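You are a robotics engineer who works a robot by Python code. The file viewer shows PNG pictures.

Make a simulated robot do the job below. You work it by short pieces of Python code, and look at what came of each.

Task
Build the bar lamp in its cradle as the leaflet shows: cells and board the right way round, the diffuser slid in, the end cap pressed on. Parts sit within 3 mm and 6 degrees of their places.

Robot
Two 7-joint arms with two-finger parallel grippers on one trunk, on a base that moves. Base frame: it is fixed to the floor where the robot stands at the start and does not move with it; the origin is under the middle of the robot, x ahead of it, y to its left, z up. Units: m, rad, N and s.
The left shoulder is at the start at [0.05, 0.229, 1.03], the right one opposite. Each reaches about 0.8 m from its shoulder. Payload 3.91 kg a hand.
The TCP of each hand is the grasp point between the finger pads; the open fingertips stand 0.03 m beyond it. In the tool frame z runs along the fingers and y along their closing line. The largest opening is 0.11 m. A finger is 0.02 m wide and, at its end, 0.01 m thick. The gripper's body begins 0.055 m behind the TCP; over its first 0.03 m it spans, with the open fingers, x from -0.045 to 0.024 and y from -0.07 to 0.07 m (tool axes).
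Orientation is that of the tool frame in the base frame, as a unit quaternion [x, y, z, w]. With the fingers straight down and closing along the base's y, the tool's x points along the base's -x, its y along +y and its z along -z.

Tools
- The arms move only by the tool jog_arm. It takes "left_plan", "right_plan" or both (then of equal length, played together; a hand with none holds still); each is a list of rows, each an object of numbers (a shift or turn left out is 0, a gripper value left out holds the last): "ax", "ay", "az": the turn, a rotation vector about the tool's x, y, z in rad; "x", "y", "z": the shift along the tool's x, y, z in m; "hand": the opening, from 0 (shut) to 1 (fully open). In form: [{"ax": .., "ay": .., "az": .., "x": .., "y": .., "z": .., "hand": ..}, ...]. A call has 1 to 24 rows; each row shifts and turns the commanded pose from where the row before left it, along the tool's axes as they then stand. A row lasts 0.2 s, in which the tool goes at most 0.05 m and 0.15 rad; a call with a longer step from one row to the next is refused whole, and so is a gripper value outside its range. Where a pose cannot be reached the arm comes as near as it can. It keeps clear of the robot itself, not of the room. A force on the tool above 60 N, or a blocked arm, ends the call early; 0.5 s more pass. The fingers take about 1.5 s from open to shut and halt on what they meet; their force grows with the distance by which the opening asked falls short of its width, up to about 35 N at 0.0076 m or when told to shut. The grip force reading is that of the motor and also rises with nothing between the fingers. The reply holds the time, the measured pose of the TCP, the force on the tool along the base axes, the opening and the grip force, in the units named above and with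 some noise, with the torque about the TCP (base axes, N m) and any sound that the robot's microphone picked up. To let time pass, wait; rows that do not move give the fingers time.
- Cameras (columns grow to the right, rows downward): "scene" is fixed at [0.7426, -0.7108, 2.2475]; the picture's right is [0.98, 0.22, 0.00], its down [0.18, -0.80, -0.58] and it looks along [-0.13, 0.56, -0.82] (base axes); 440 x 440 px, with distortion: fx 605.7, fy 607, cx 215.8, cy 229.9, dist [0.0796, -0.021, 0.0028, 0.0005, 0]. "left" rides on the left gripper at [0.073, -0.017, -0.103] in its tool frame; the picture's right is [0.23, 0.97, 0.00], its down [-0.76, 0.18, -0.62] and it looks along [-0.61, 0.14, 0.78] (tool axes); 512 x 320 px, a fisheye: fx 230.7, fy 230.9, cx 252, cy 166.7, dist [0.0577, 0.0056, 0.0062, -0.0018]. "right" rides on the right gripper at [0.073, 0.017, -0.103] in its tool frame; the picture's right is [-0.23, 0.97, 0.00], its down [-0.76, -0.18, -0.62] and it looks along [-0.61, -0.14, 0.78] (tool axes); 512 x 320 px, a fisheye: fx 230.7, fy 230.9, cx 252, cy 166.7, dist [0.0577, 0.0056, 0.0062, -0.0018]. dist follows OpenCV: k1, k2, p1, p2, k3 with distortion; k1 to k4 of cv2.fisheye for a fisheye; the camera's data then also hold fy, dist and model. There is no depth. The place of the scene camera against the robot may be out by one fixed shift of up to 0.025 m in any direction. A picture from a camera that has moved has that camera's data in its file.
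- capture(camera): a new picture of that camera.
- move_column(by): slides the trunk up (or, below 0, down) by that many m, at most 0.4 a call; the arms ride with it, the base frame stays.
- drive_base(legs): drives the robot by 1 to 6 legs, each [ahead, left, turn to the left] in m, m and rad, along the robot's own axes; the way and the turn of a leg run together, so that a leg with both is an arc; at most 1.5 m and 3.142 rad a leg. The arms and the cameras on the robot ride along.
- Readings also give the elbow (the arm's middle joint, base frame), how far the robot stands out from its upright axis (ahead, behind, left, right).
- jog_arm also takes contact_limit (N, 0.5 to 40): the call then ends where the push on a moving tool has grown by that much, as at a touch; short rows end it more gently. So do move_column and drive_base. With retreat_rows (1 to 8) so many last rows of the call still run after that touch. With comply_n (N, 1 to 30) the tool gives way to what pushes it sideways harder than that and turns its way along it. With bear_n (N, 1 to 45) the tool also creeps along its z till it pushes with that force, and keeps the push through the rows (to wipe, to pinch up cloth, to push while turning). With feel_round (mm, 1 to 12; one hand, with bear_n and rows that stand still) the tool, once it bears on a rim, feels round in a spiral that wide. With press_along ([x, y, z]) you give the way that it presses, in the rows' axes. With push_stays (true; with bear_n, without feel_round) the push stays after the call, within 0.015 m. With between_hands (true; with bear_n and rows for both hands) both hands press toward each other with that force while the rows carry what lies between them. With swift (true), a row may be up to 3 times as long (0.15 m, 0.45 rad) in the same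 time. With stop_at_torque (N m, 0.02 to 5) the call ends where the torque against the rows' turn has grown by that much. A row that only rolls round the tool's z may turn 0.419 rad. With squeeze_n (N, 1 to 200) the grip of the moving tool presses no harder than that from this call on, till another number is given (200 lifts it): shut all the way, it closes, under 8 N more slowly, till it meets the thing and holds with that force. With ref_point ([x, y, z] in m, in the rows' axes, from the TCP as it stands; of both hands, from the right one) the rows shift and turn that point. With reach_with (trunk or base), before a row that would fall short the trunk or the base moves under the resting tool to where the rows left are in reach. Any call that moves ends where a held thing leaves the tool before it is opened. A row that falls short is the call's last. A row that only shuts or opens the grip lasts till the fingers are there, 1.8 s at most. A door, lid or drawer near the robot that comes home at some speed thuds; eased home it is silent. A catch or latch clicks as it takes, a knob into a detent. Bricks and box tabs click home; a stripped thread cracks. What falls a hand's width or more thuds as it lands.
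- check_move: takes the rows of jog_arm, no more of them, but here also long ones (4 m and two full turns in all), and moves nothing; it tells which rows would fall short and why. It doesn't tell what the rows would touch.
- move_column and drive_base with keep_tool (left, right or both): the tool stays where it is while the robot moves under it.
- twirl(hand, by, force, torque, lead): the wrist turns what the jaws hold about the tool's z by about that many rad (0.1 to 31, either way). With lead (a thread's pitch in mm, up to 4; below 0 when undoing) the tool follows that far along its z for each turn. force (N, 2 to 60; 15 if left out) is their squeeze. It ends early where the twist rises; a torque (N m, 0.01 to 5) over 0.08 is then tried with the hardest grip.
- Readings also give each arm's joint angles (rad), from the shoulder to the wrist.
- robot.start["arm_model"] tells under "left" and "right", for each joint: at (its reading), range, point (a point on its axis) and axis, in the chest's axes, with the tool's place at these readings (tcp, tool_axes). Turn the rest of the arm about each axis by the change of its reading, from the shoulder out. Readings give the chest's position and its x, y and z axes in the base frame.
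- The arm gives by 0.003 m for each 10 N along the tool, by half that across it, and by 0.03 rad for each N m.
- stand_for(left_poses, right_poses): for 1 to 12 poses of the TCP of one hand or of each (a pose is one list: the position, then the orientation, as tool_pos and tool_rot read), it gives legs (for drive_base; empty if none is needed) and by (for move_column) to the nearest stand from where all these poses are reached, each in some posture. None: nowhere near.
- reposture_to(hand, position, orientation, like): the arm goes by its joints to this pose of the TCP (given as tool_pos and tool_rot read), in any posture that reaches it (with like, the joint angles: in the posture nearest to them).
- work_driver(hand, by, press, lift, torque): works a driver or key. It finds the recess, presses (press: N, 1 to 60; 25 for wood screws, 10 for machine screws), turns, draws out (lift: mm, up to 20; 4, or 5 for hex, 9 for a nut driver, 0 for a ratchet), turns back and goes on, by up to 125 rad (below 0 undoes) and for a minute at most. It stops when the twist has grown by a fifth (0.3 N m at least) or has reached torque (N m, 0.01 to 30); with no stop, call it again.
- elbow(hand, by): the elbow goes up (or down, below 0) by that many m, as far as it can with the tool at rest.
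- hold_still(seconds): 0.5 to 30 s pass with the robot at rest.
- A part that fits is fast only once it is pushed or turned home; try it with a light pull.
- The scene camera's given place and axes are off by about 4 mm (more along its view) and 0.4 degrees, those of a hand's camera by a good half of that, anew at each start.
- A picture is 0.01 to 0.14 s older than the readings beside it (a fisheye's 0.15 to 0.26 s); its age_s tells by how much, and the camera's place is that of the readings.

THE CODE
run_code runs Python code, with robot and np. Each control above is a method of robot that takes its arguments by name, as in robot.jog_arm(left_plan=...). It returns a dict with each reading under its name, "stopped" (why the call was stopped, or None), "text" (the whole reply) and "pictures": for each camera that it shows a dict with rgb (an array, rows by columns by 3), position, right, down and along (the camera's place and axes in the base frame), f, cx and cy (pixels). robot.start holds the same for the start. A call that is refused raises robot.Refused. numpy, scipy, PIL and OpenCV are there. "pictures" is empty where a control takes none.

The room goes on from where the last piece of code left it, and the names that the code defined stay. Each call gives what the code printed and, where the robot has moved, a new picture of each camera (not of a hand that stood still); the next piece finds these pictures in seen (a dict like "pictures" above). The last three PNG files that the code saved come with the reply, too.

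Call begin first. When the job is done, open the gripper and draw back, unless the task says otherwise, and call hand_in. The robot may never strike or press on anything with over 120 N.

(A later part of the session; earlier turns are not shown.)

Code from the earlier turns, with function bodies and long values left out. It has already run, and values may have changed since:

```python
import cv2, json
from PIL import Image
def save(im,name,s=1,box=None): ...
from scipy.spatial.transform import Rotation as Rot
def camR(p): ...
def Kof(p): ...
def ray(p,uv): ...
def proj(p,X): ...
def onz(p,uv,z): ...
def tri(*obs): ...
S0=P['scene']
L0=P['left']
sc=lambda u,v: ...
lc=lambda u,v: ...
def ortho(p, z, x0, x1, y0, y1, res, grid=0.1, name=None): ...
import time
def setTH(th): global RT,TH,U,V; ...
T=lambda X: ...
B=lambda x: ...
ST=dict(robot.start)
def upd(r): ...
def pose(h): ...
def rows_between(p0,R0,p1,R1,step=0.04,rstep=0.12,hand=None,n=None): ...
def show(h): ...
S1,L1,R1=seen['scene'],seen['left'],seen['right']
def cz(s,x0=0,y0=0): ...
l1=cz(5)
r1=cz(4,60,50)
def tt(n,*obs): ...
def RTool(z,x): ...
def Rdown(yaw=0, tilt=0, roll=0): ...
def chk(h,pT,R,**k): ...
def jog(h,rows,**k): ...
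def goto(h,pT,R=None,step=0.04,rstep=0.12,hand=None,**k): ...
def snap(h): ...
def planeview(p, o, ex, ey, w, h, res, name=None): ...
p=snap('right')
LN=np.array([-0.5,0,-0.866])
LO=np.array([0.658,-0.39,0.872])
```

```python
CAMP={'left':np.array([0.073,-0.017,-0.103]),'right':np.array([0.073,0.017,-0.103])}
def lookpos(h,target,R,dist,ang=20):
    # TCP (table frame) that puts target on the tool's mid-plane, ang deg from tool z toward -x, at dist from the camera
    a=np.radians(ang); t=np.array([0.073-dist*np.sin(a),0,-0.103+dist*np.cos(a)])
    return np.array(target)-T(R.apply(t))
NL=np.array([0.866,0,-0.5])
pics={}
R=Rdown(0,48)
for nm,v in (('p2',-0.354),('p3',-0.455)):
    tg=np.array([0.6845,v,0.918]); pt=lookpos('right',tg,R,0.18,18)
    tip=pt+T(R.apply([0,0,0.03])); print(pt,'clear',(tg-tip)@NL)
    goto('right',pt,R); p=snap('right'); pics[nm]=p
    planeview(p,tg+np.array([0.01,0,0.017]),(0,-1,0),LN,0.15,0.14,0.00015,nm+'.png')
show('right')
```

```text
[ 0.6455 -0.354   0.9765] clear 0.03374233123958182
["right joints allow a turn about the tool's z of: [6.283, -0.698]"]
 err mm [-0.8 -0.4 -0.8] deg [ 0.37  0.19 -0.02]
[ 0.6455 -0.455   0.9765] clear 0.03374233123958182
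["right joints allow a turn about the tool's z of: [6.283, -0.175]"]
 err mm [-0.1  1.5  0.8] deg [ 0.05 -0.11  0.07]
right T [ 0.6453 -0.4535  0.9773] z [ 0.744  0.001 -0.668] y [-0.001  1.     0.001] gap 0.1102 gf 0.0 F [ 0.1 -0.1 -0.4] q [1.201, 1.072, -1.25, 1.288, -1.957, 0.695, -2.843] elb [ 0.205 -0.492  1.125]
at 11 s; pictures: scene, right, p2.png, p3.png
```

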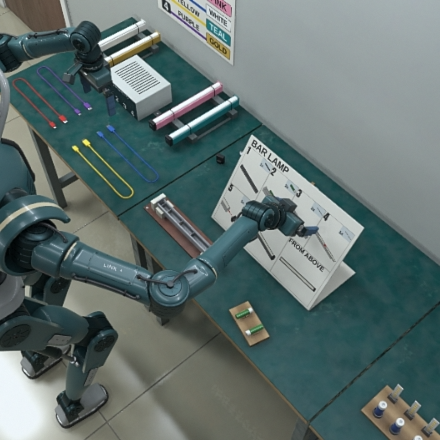

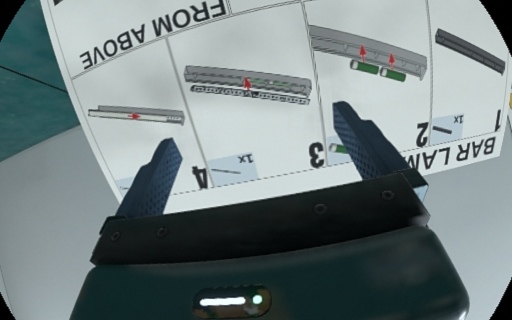

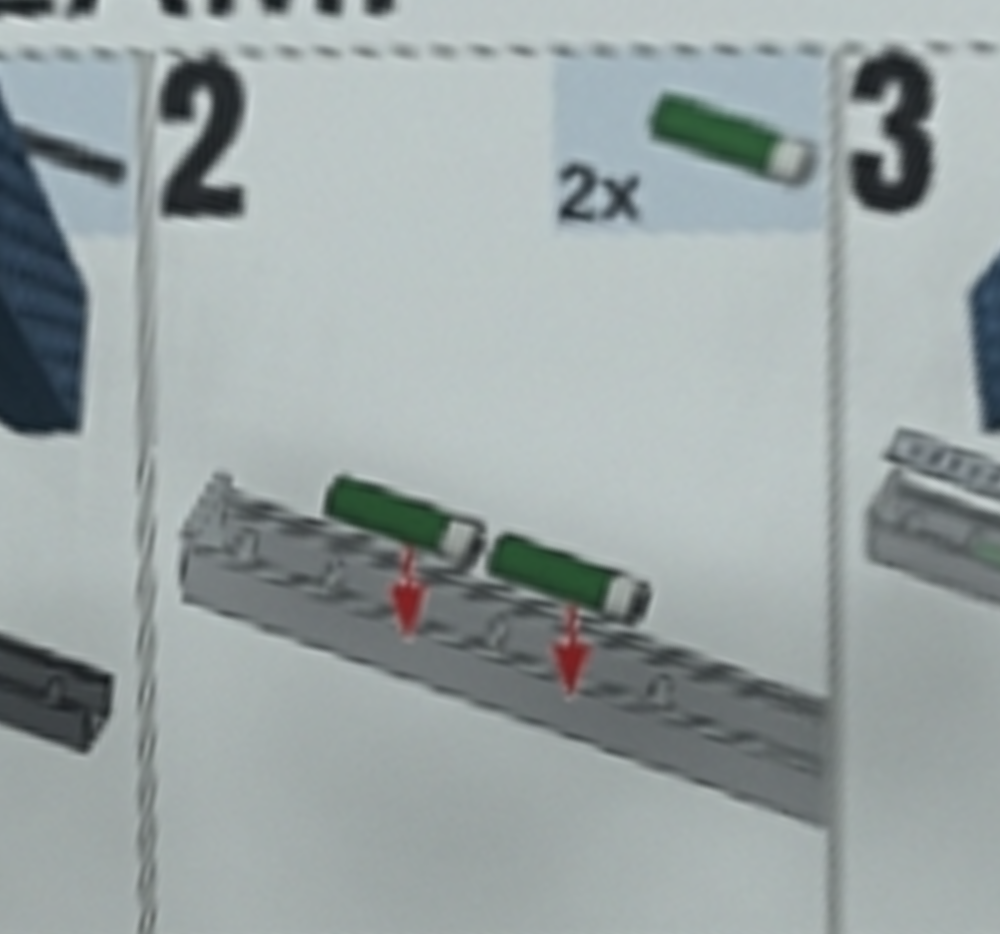

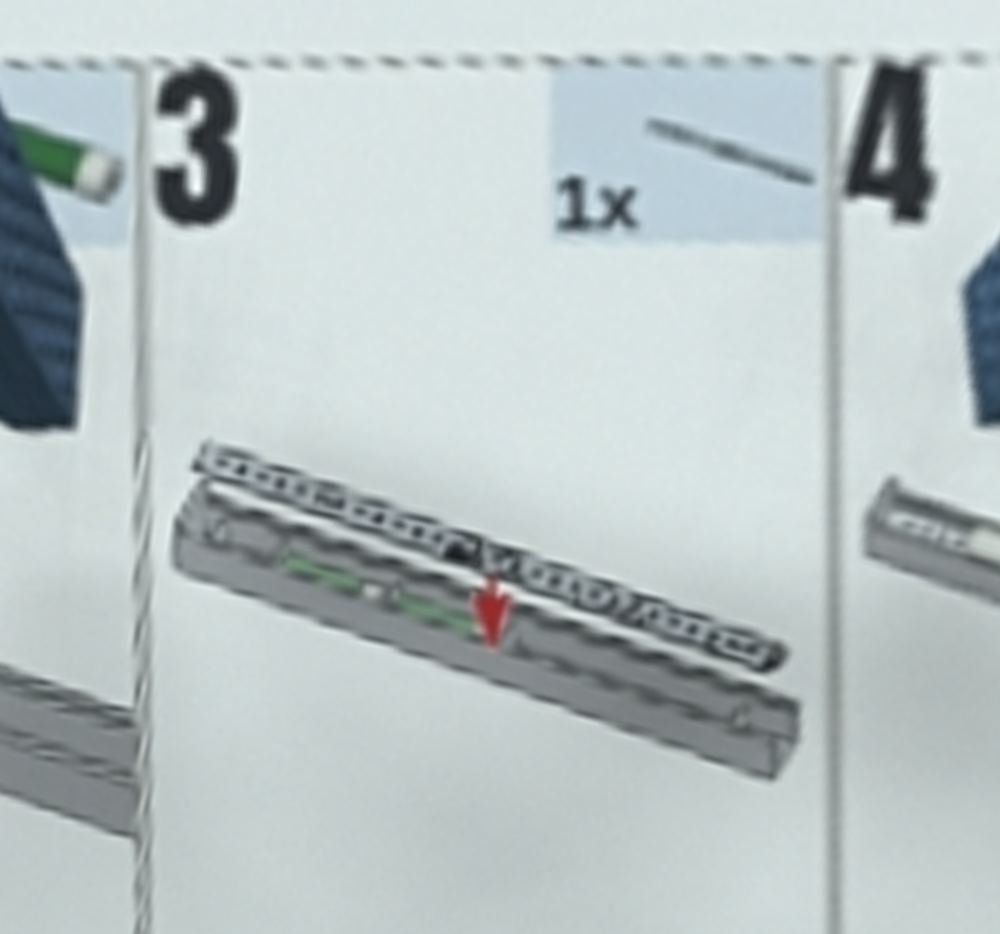

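```python
save(pics['p3']['rgb'][::-1,::-1],'p3raw.png',7,(512-330,320-125,512-170,320-50))
planeview(pics['p3'],np.array([0.6845,-0.555,0.918])+np.array([0.01,0,0.017]),(0,-1,0),LN,0.15,0.14,0.00015,'p4.png')
goto('right',np.array((0.58,-0.36,1.0)),Rdown(0,40))
R=Rdown(0,35); tg=np.array([0.62,-0.25,0.807]); pt=lookpos('right',tg,R,0.21,15); tip=pt+T(R.apply([0,0,0.03])); print(pt,'clear',(tg-tip)@NL)
goto('right',pt,R); p=snap('right'); pics['p5']=p
planeview(p,tg+np.array([0.005,-0.06,0.009]),(0,-1,0),LN,0.26,0.15,0.0002,'p5.png');
```

```text
["right joints allow a turn about the tool's z of: [6.283, -0.524]"]
 err mm [0.2 0.3 0.4] deg [-0.39 -0.24 -0.05]
[ 0.578  -0.25    0.8995] clear 0.055418929702396966
["right joints allow a turn about the tool's z of: [5.76, -1.396]"]
 err mm [ 0.7  1.4 -1.2] deg [ 0.03  0.14 -0.17]
at 14 s; pictures: scene, right, p3raw.png, p4.png, p5.png
```

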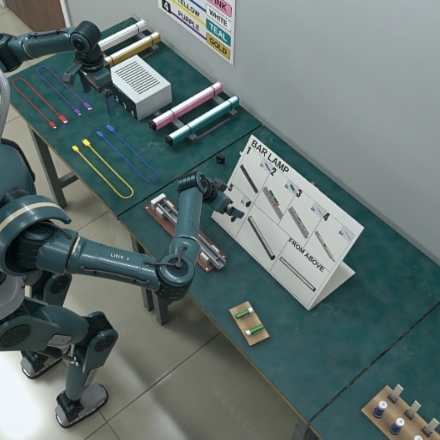

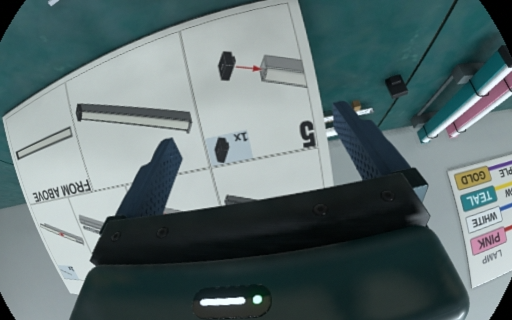

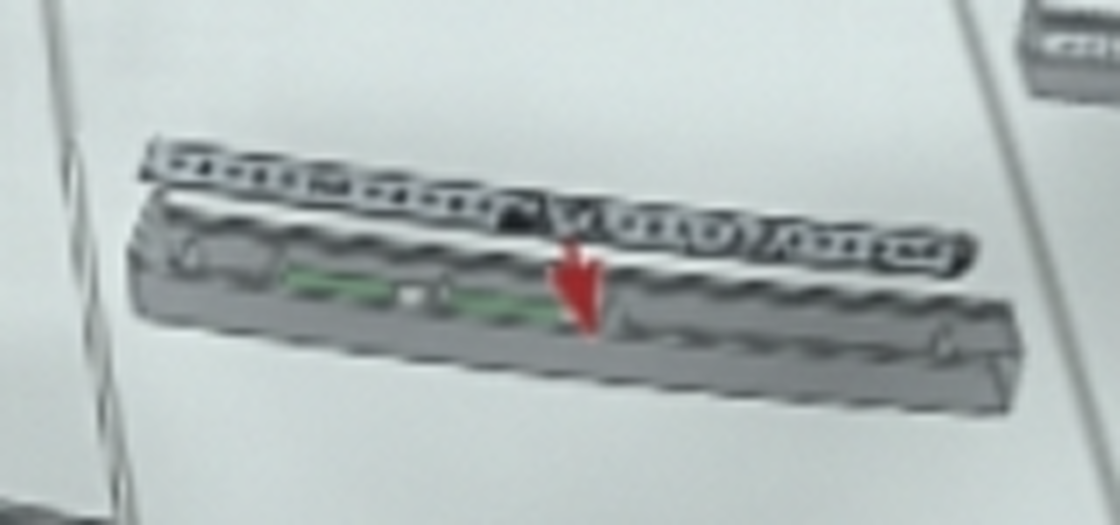

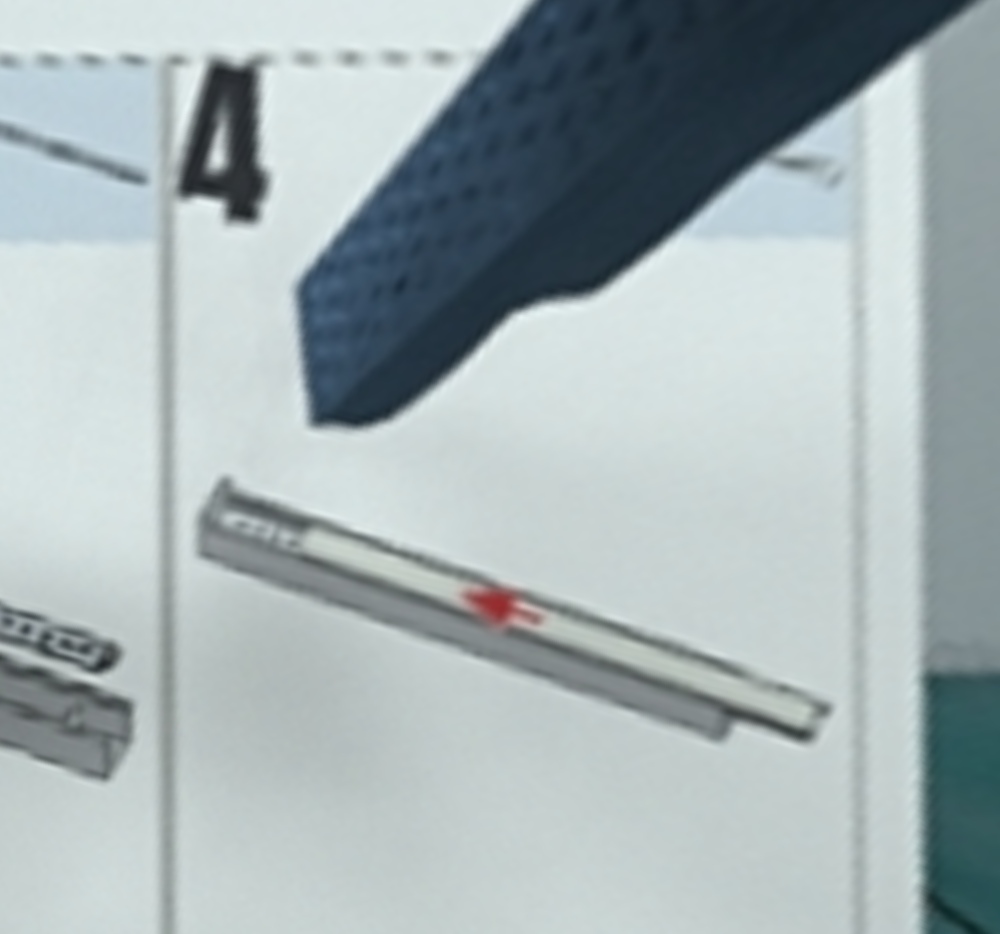

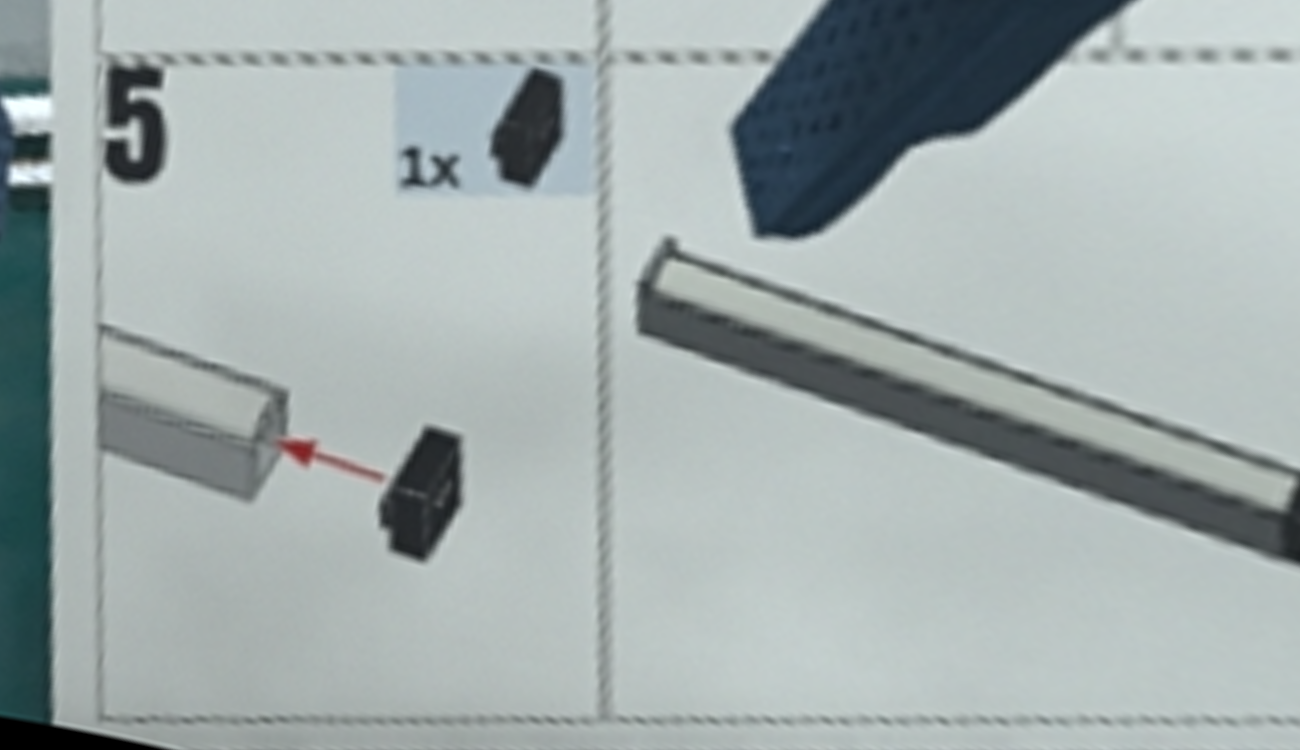

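```python
def topview(p,z,u0,u1,v0,v1,res,name=None,grid=0.01):
    # picture up=+u, left=+v
    im=planeview(p,((u0+u1)/2,(v0+v1)/2,z),(0,-1,0),(-1,0,0),v1-v0,u1-u0,res)
    if grid:
        for g in np.arange(np.ceil(u0/grid)*grid,u1,grid):
            r=int(round((u1-g)/res)); cv2.line(im,(0,r),(8,r),(255,255,0),1); cv2.putText(im,'%.0f'%(g*1000),(10,r+4),0,0.35,(255,255,0),1)
        for g in np.arange(np.ceil(v0/grid)*grid,v1,grid):
            c=int(round((v1-g)/res)); cv2.line(im,(c,0),(c,8),(255,255,0),1); cv2.putText(im,'%.0f'%(g*1000),(c-14,20),0,0.3,(255,255,0),1)
    if name: Image.fromarray(im).save(name)
    return im
goto('right',np.array((0.52,-0.25,0.92)),Rdown(0,10))
for nm,v in (('h1',-0.13),('h2',-0.22),('h3',-0.33)):
    goto('right',np.array((0.525,v,0.85)),Rdown(0,0)); p=snap('right'); pics[nm]=p; print(T(p['position']))
    topview(p,0.78,0.435,0.535,v-0.1,v+0.1,0.00016,nm+'.png')
show('right')
```

```text
["right joints allow a turn about the tool's z of: [5.76, -0.698]"]
 err mm [-1.8 -1.9 -1.1] deg [0.28 0.1  0.26]
["right joints allow a turn about the tool's z of: [5.76, -0.698]"]
 err mm [ 1.4 -0.7 -0.8] deg [-0.1   0.05 -0.12]
[ 0.4529 -0.1138  0.9515]
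["right joints allow a turn about the tool's z of: [5.934, -0.524]"]
 err mm [-0.2  0.4  2.2] deg [-0.15 -0.05 -0.12]
[ 0.4518 -0.2026  0.9542]
["right joints allow a turn about the tool's z of: [5.76, -0.349]"]
 err mm [-0.3  0.8  1.1] deg [ 0.    0.   -0.12]
[ 0.4529 -0.3131  0.9535]
right T [ 0.5247 -0.3292  0.8511] z [ 0.  0. -1.] y [0.002 1.    0.   ] gap 0.1102 gf 0.0 F [-0.2 -0.1 -0.1] q [1.178, 0.846, -1.386, 1.333, -1.798, 1.401, -2.656] elb [ 0.256 -0.447  1.097]
at 20 s; pictures: scene, right, h1.png, h2.png, h3.png
```

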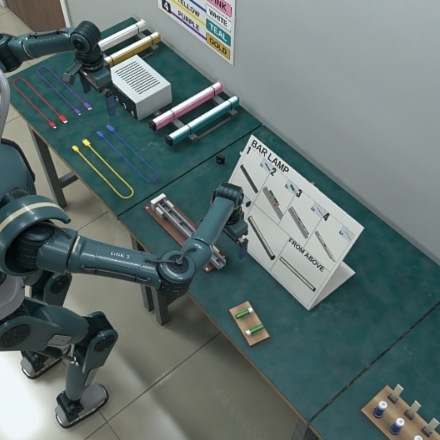

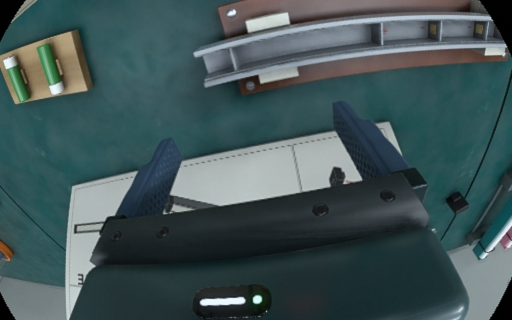

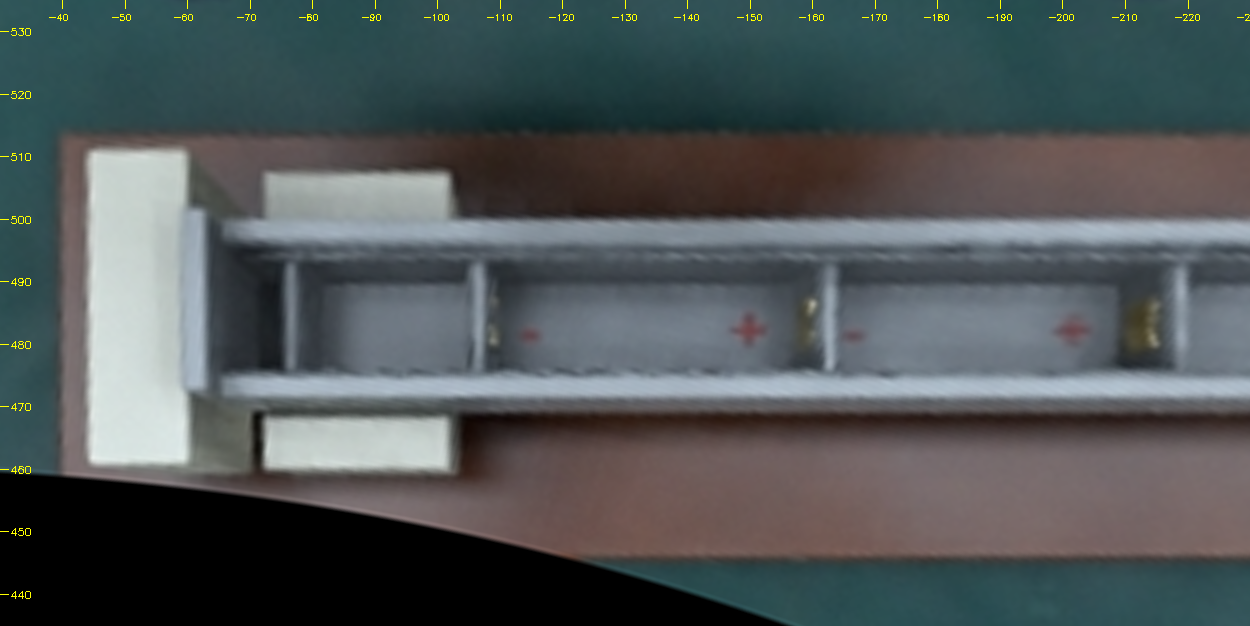

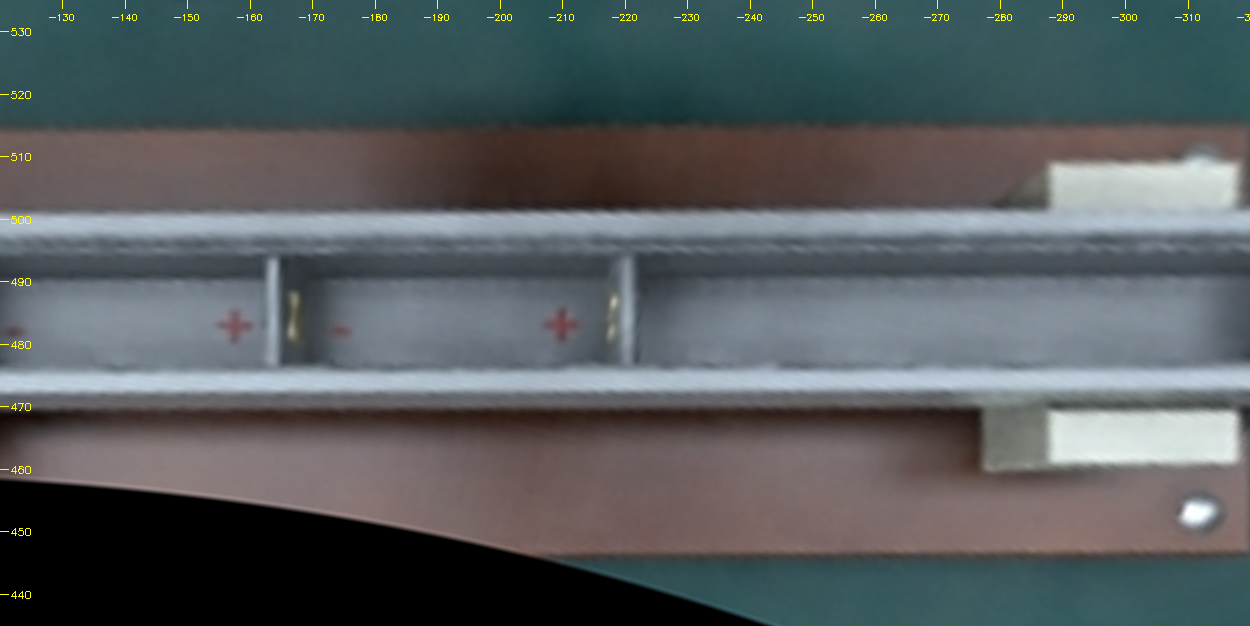

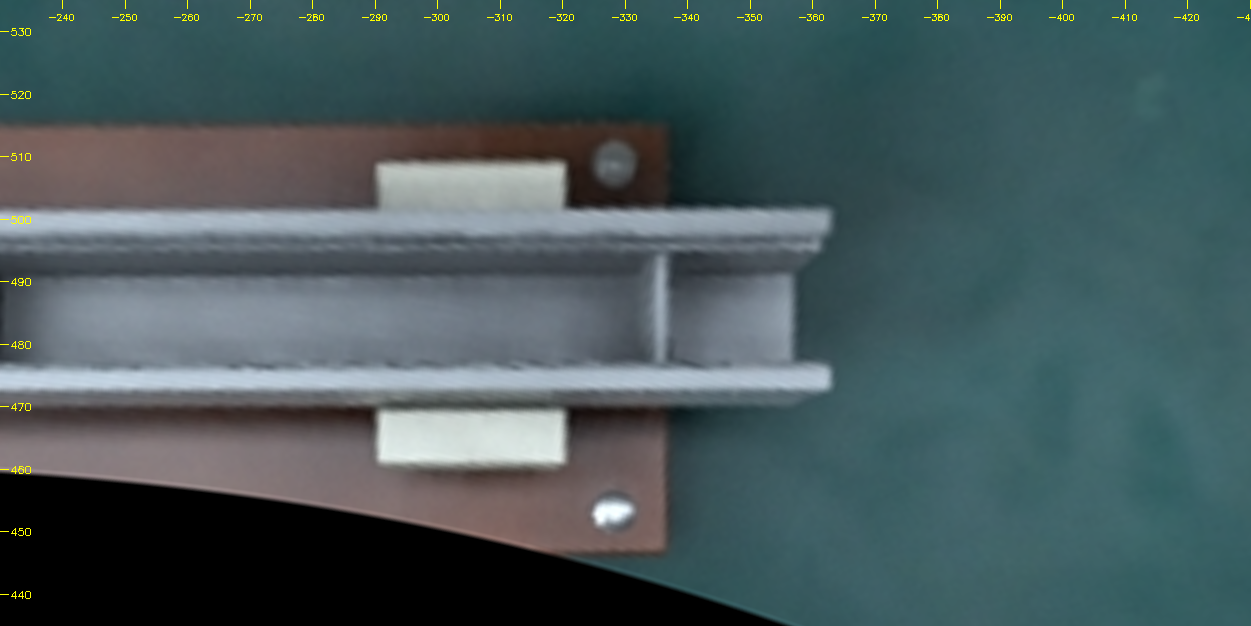

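```python
goto('right',np.array((0.47,-0.28,0.92)),Rdown(0,0))
chk('right',(0.42,-0.25,0.95),Rdown(-90,0))
goto('right',np.array((0.42,-0.25,0.95)),Rdown(-90,0)); show('right')
p=snap('right'); pics['body']=p
save(p['rgb'],'a.png',2.5)
```

```text
["right joints allow a turn about the tool's z of: [5.411, -0.524]"]
 err mm [-0.  -1.8 -0.3] deg [-0.05  0.15 -0.07]
every row is in reach
["right joints allow a turn about the tool's z of: [3.665, -2.269]"]
 err mm [0.8 1.5 0.7] deg [ 0.11 -0.33 -0.14]
right T [ 0.4208 -0.2485  0.9507] z [ 0.006  0.002 -1.   ] y [ 1.    -0.002  0.006] gap 0.1102 gf 0.0 F [-0.1 -0.2 -0.7] q [1.199, 0.988, -1.236, 1.96, -1.751, 1.663, -0.641] elb [ 0.228 -0.478  1.115]
at 24 s; pictures: scene, right, a.png
```

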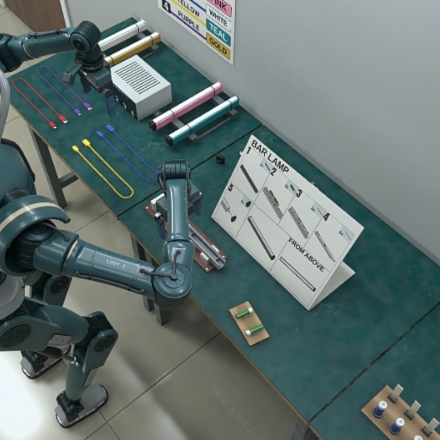

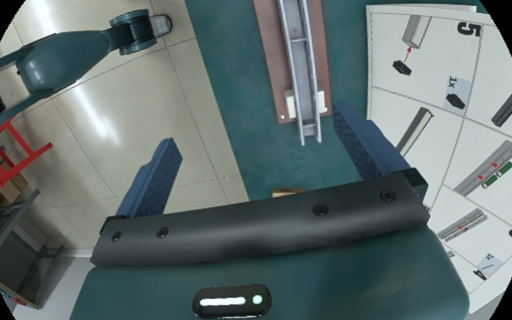

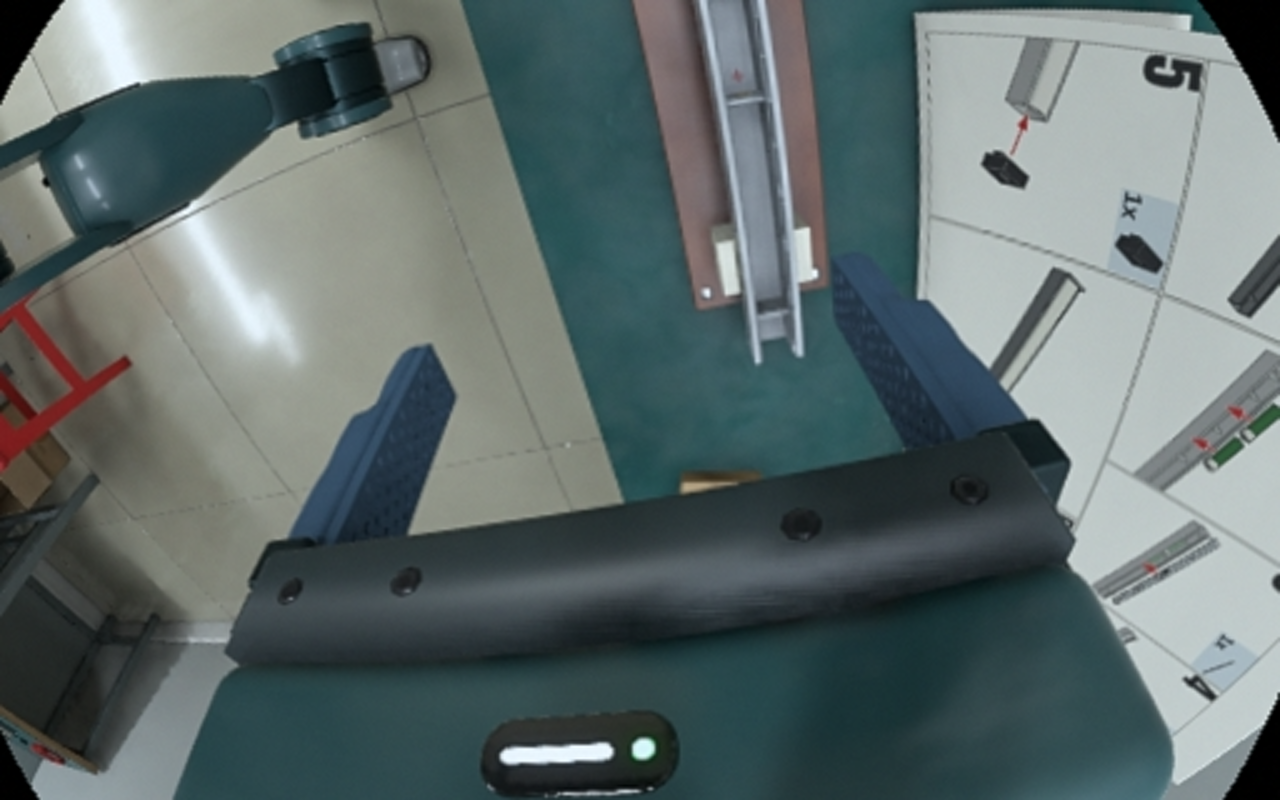

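```python
p=pics['body']; S2=seen['scene']
print('edge',T(onz(p,[lc(462,2),lc(622,500)],0.742)))
print('toe',T(onz(p,lc(430,60),0.02)))
for z in (0.4,0.5): print('knee',z,T(onz(p,lc(385,70),z)))
AM=robot.start['arm_model']
def fk(h,q,full=False):
    m=AM[h]; Rm=np.eye(3); t=np.zeros(3); pts=[]; axs=[]
    for i in range(7):
        a=np.array(m['axis'][i]); a/=np.linalg.norm(a); pt=np.array(m['point'][i])
        pts.append(Rm@pt+t); axs.append(Rm@a)
        Ri=Rot.from_rotvec(a*(q[i]-m['at'][i])).as_matrix()
        t=Rm@(pt-Ri@pt)+t; Rm=Rm@Ri
    tcp=Rm@np.array(m['tcp'])+t; Rt=Rm@np.array(m['tool_axes']).T
    return (tcp,Rt,np.array(pts),np.array(axs)) if full else (tcp,Rt)
def chest():
    return np.array(ST['chest position']),np.array(ST['chest axes']).T
c,Rc=chest()
for h in('left','right'):
    t,Rt=fk(h,ST[h+'_joint angles']); print(T(c+Rc@t),T(pose(h)[0]))
def ik(h,pT,R,base=(0,0,1.18,0),n=30,seed=0):
    # base: u,v,z of chest, heading against the table (deg); returns list of (margin,q,elbow,wrist)
    from scipy.optimize import least_squares
    Rb=Rot.from_euler('z',base[3],degrees=True).as_matrix(); cb=np.array(base[:3])
    pt=Rb.T@(np.array(pT)-cb); Rt=Rb.T@RT.T@R.as_matrix()
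    lo,hi=np.array(AM[h]['range']).T; rg=np.random.default_rng(seed); out=[]
    def f(q):
        t,M=fk(h,q); return np.r_[(t-pt)*5,Rot.from_matrix(M@Rt.T).as_rotvec()]
    for i in range(n):
        s=least_squares(f,rg.uniform(lo,hi),bounds=(lo,hi),max_nfev=60)
        if s.cost<1e-7:
            _,_,pts,_=fk(h,s.x,True)
            out.append((min((s.x-lo).min(),(hi-s.x).min()),s.x,cb+Rb@pts[3],cb+Rb@pts[5]))
    return sorted(out,key=lambda o:-o[0])
```

```text
edge [[ 0.3616 -0.145   0.742 ]
 [ 0.3578 -0.4933  0.742 ]]
toe [ 0.0988 -0.1472  0.02  ]
knee 0.4 [ 0.1714 -0.1505  0.4   ]
knee 0.5 [ 0.2124 -0.1544  0.5   ]
[0.4546 0.1442 1.0919] [0.4547 0.1444 1.0915]
[ 0.421  -0.2503  0.9495] [ 0.4208 -0.2485  0.9507]
at 24 s; pictures: none, as the robot has not moved
```

```python
r=upd(robot.drive_base(legs=[[0.0,-0.2,0],[0.10,0,0]])); print(r['stopped'],r['robot x, y, heading'],T(r['chest position']))
chk('left',(0.70,-0.06,1.02),Rdown(-30,10))
goto('left',np.array((0.70,-0.06,1.02)),Rdown(-30,10)); show('left'); show('right')
p=snap('left'); pics['b1']=p
save(p['rgb'][::-1,::-1],'a.png',2.5)
```

```text
None [0.2179, -0.0379, 0.93] [ 0.0999 -0.2006  1.1763]
every row is in reach
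["left joints allow a turn about the tool's z of: [3.142, -2.793]"]
 err mm [-0.5  0.3  0.3] deg [-0.1   0.3  -0.17]
left T [ 0.6995 -0.0597  1.0203] z [ 0.145 -0.089 -0.985] y [ 0.503  0.865 -0.004] gap 0.1102 gf 0.1 F [-0.8  0.3 -0.6] q [1.491, 0.428, -1.318, 1.18, 1.386, -1.578, 0.201] elb [0.437 0.14  1.156]
right T [ 0.5193 -0.4496  0.9499] z [ 0.001  0.003 -1.   ] y [1.    0.003 0.001] gap 0.1102 gf 0.1 F [-0.4  0.3 -0.2] q [1.201, 0.988, -1.237, 1.962, -1.749, 1.663, -0.644] elb [ 0.326 -0.678  1.116]
at 29 s; pictures: scene, right, left, a.png
```

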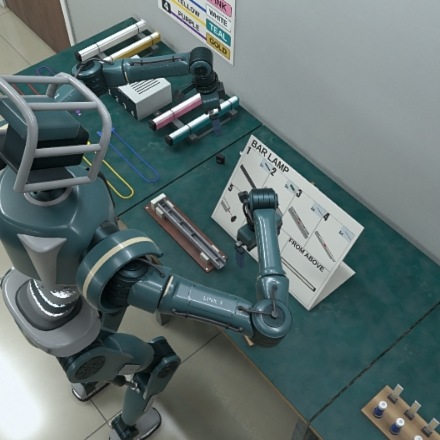

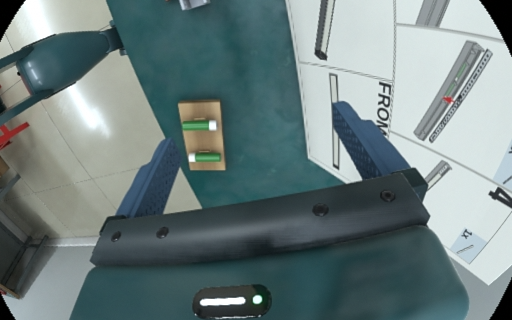

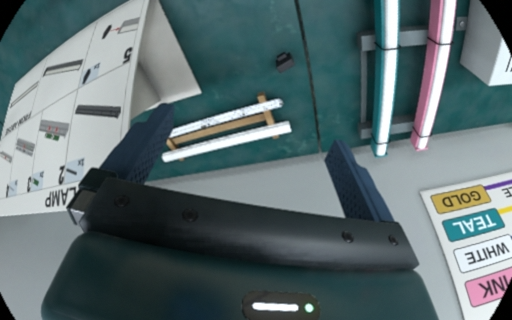

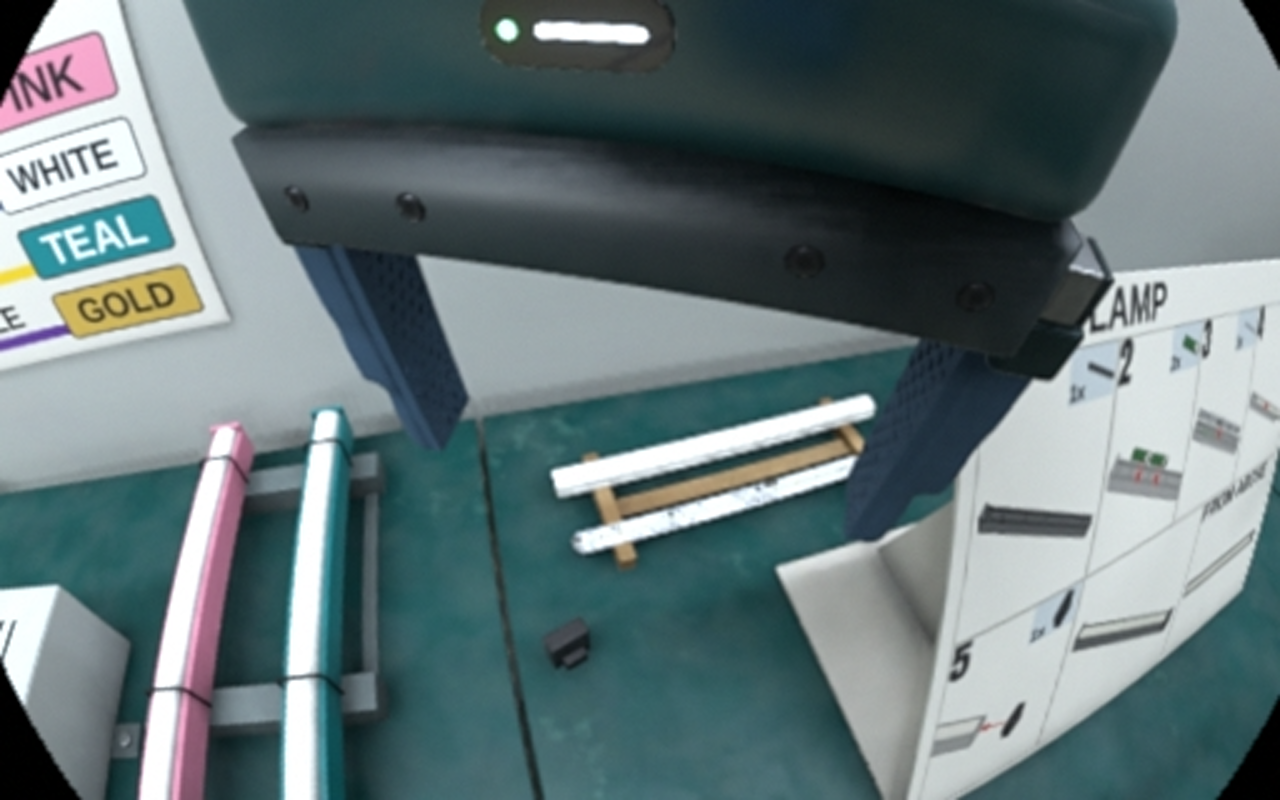

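```python
topview(pics['b1'],0.76,0.66,1.0,-0.42,0.05,0.0004,'a.png',grid=0.02)
fl=lambda u,v:(511-lc(u,v)[0],319-lc(u,v)[1])
tt('cap',(L0,lc(1165,397)),(pics['b1'],fl(568,643)))
tt('board end',(L0,lc(1149,461)),(pics['b1'],fl(573,543)))
tt('diff end',(L0,lc(1160,493)),(pics['b1'],fl(554,483)))
tt('leaf top',(L1,l1(190,1101)),(pics['body'],lc(1280,60)))
print(T(onz(pics['b1'],[fl(470,420),fl(900,352)],0.742)))
for pT,R in (((0.76,-0.08,0.92),Rdown(-30,10)),((0.80,-0.10,0.90),Rdown(-45,15))):
    chk('left',pT,R)
```

```text
cap [ 0.7599 -0.0367  0.7597] [array([-0. ,  0.1]), array([ 0.1, -0.1])]
board end [ 0.8327 -0.0571  0.7593] [array([ 0.1, -0.3]), array([-0.3,  0.3])]
diff end [ 0.8808 -0.0532  0.7684] [array([-0. ,  0.1]), array([ 0.1, -0.1])]
leaf top [ 0.6686 -0.1823  0.9687] [array([  3.5, -39.7]), array([95.7,  5. ])]
[[ 0.9893  0.005   0.742 ]
 [ 0.9738 -0.4461  0.742 ]]
every row is in reach
left hand would fall short: row 2 (row 2: the arm is stretched; short by 0.026 m and 0.035 rad; no clear posture reaches the last pose from here; it does with the base 0.1 m ahead and 0.0 to the left; it does with the tool turned by [0.401, -0.314, 0.087] rad about the base axes; with reach_with the robot looks for a place from which the rows are in reach)
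at 29 s; pictures: scene, a.png
```

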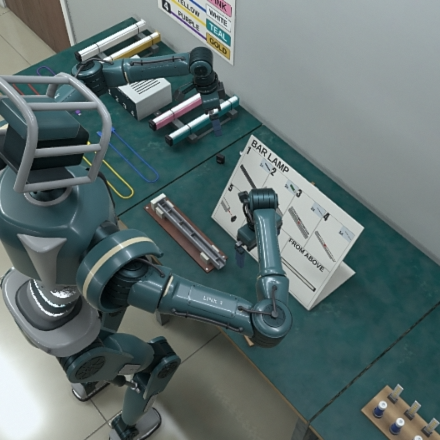

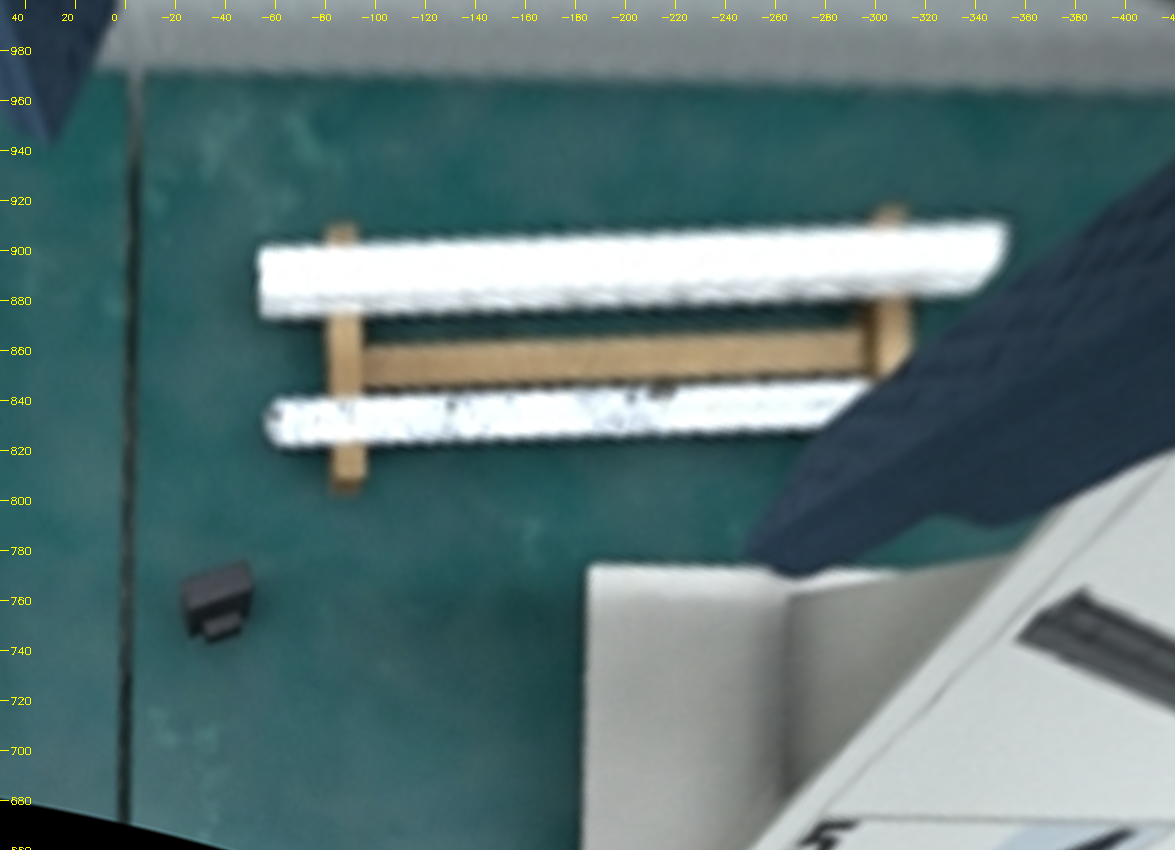

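```python
def shot(h):
    r=upd(robot.hold_still(seconds=0.5))
    p=dict(robot.capture(camera=h)['pictures'][h]); p['tp'],p['tR']=pose(h); p['h']=h; p['q']=np.array(ST[h+'_joint angles']); p['chest']=chest()
    return p
def camintool(p):
    return p['tR'].inv().apply(p['position']-p['tp'])*1000, np.degrees((p['tR'].inv()*Rot.from_matrix(camR(p))).as_rotvec())
goto('left',np.array((0.60,0.0,1.05)),Rdown(-30,0))
CAL=[]
for pT,R in (((0.485,-0.36,0.86),Rdown(-90,0)),((0.485,-0.31,0.84),Rdown(-90,0)),((0.485,-0.33,0.84),Rdown(-135,0)),((0.45,-0.33,0.84),Rdown(-180,0))):
    goto('right',np.array(pT),R); p=shot('right'); CAL.append(p); print(*camintool(p),T(p['tp'])); show('right')
save(np.vstack([np.hstack([CAL[0]['rgb'],CAL[1]['rgb']]),np.hstack([CAL[2]['rgb'],CAL[3]['rgb']])]),'a.png',1.3)
```

```text
["left joints allow a turn about the tool's z of: [3.316, -2.618]"]
 err mm [-0.8  1.4 -0.6] deg [-0.04 -0.73  0.12]
["right joints allow a turn about the tool's z of: [3.665, -2.618]"]
 err mm [ 0.7 -1.   0.5] deg [ 0.04 -0.11  0.18]
[  73.7844   16.7552 -101.6926] [-27.484  -34.4302  98.8115] [ 0.4857 -0.3614  0.8605]
right T [ 0.4857 -0.3614  0.8605] z [ 0.001  0.003 -1.   ] y [1.    0.003 0.001] gap 0.1102 gf 0.2 F [-0.   0.2 -0.6] q [1.044, 0.771, -1.372, 1.995, -1.983, 1.559, -0.387] elb [ 0.354 -0.633  1.061]
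["right joints allow a turn about the tool's z of: [3.665, -2.793]"]
 err mm [0.2 0.7 0.8] deg [-0.33  0.25  0.08]
[  73.2556   17.5259 -101.2879] [-27.4032 -34.5294  98.6762] [ 0.4852 -0.3094  0.8407]
right T [ 0.4852 -0.3094  0.8407] z [-0.003 -0.003 -1.   ] y [ 1.     0.001 -0.003] gap 0.1102 gf 0.0 F [ 0.   0.3 -0.8] q [1.025, 0.604, -1.412, 1.904, -2.04, 1.569, -0.307] elb [ 0.379 -0.588  1.042]
["right joints allow a turn about the tool's z of: [2.967, -3.491]"]
 err mm [-0.1  2.2 -0.3] deg [ 0.11 -0.12 -0.5 ]
[  71.9715   17.4936 -102.0939] [-27.4417 -34.5448  98.6689] [ 0.4848 -0.3279  0.8396]
right T [ 0.4848 -0.3279  0.8396] z [ 0.002  0.002 -1.   ] y [ 0.703 -0.711  0.   ] gap 0.1102 gf 0.0 F [ 0.4  0.3 -0.5] q [0.925, 0.651, -1.295, 1.932, -2.089, 1.613, 0.417] elb [ 0.359 -0.602  1.026]
["right joints allow a turn about the tool's z of: [2.094, -4.363]"]
 err mm [-1.3 -1.1  0.8] deg [-0.21 -0.15 -0.22]
[  73.3786   17.3128 -101.435 ] [-27.3206 -34.4857  98.8024] [ 0.4488 -0.3311  0.8407]
right T [ 0.4488 -0.3311  0.8407] z [-0.001 -0.002 -1.   ] y [ 0.001 -1.     0.002] gap 0.1102 gf 0.0 F [ 0.5 -0.6 -0.4] q [0.784, 0.667, -1.19, 2.058, -2.171, 1.707, 1.23] elb [ 0.334 -0.604  1.001]
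at 37 s; pictures: scene, right, left, a.png
```

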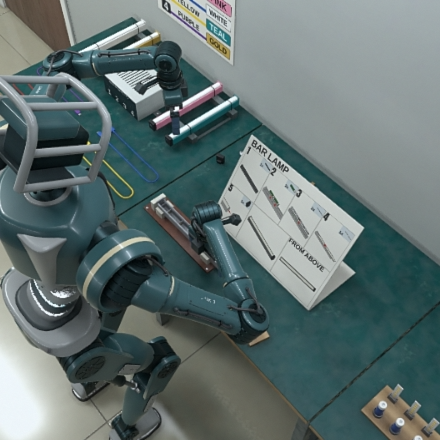

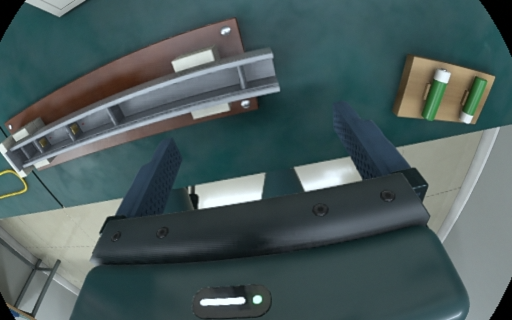

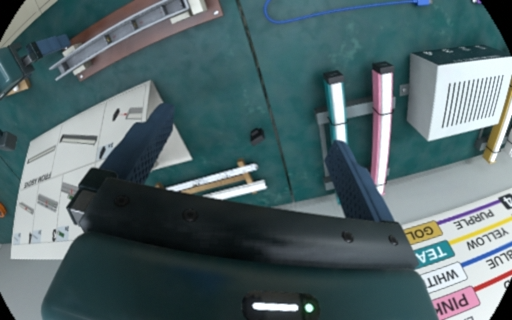

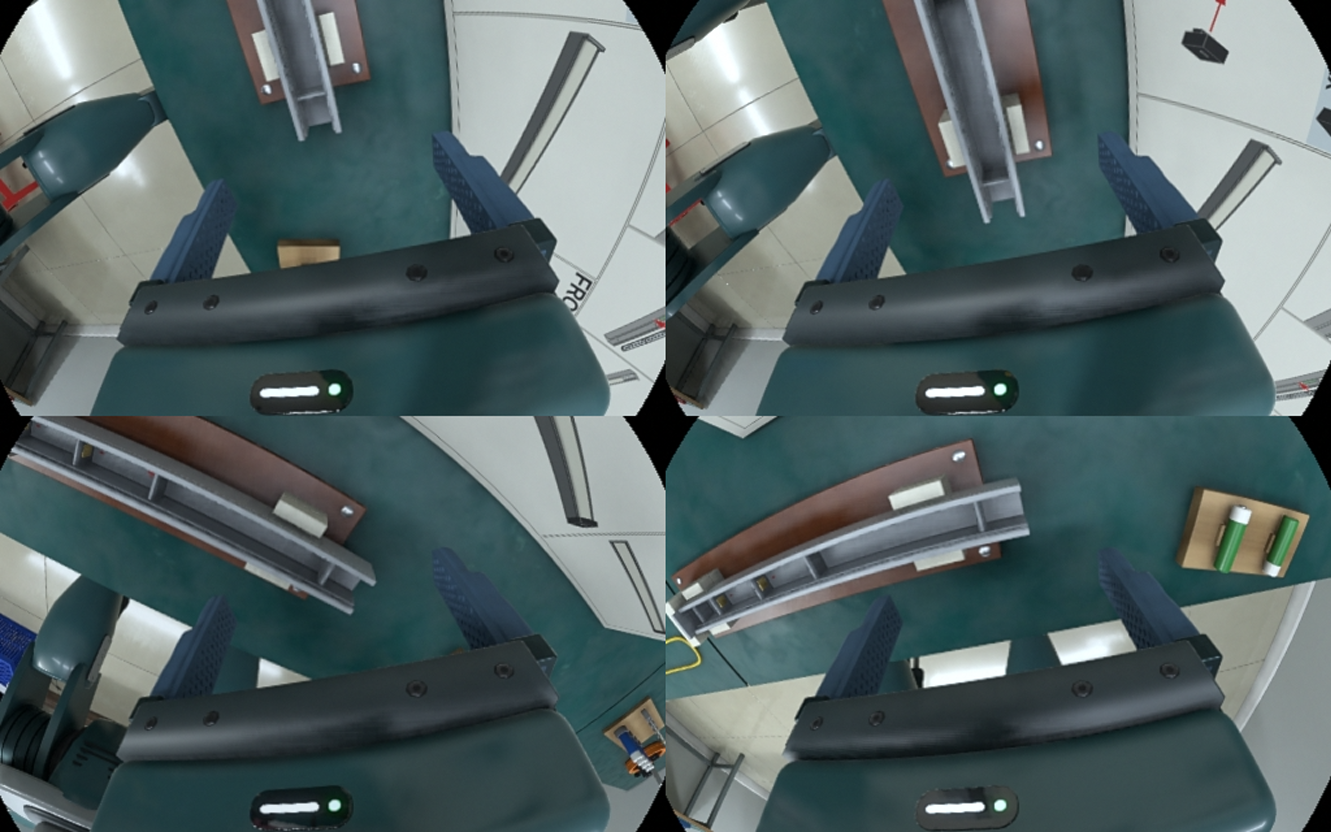

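```python
goto('right',np.array((0.45,-0.40,0.86)),Rdown(-225,0)); p=shot('right'); CAL.append(p)
goto('right',np.array((0.47,-0.37,0.85)),Rdown(-270,0)); p=shot('right'); CAL.append(p); show('right')
R=Rdown(-270,40); pt=lookpos('right',(0.486,-0.363,0.775),R,0.18,25); print(pt)
r=chk('right',pt,R)
if 'every row' in r['text']:
    goto('right',pt,R); p=shot('right'); CAL.append(p); show('right')
    save(p['rgb'][::-1,::-1],'a.png',8,(190,150,330,270))
```

```text
["right joints allow a turn about the tool's z of: [1.396, -5.061]"]
 err mm [ 0.9 -0.  -1.8] deg [ 0.15 -0.17  0.06]
["right joints allow a turn about the tool's z of: [0.524, -5.76]"]
 err mm [-0.3  0.3  1.9] deg [-0.07  0.22 -0.18]
right T [ 0.4698 -0.37    0.852 ] z [-0.004 -0.001 -1.   ] y [-1.     0.002  0.004] gap 0.1102 gf 0.0 F [ 0.2 -0.7 -0.3] q [0.621, 0.679, -0.908, 2.035, -2.217, 1.82, 2.597] elb [ 0.306 -0.614  0.979]
[ 0.486  -0.404   0.8191]
every row is in reach
["right joints allow a turn about the tool's z of: [1.047, -4.887]"]
 err mm [-0.4  0.3 -1.6] deg [-0.14  0.19  0.04]
right T [ 0.4856 -0.4038  0.8177] z [-0.006  0.64  -0.768] y [-1.    -0.005  0.004] gap 0.1102 gf 0.1 F [-0.6  0.1 -0.7] q [0.271, 0.88, -0.555, 1.798, -1.628, 1.232, 1.974] elb [ 0.22  -0.661  0.982]
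at 44 s; pictures: scene, right, a.png
```

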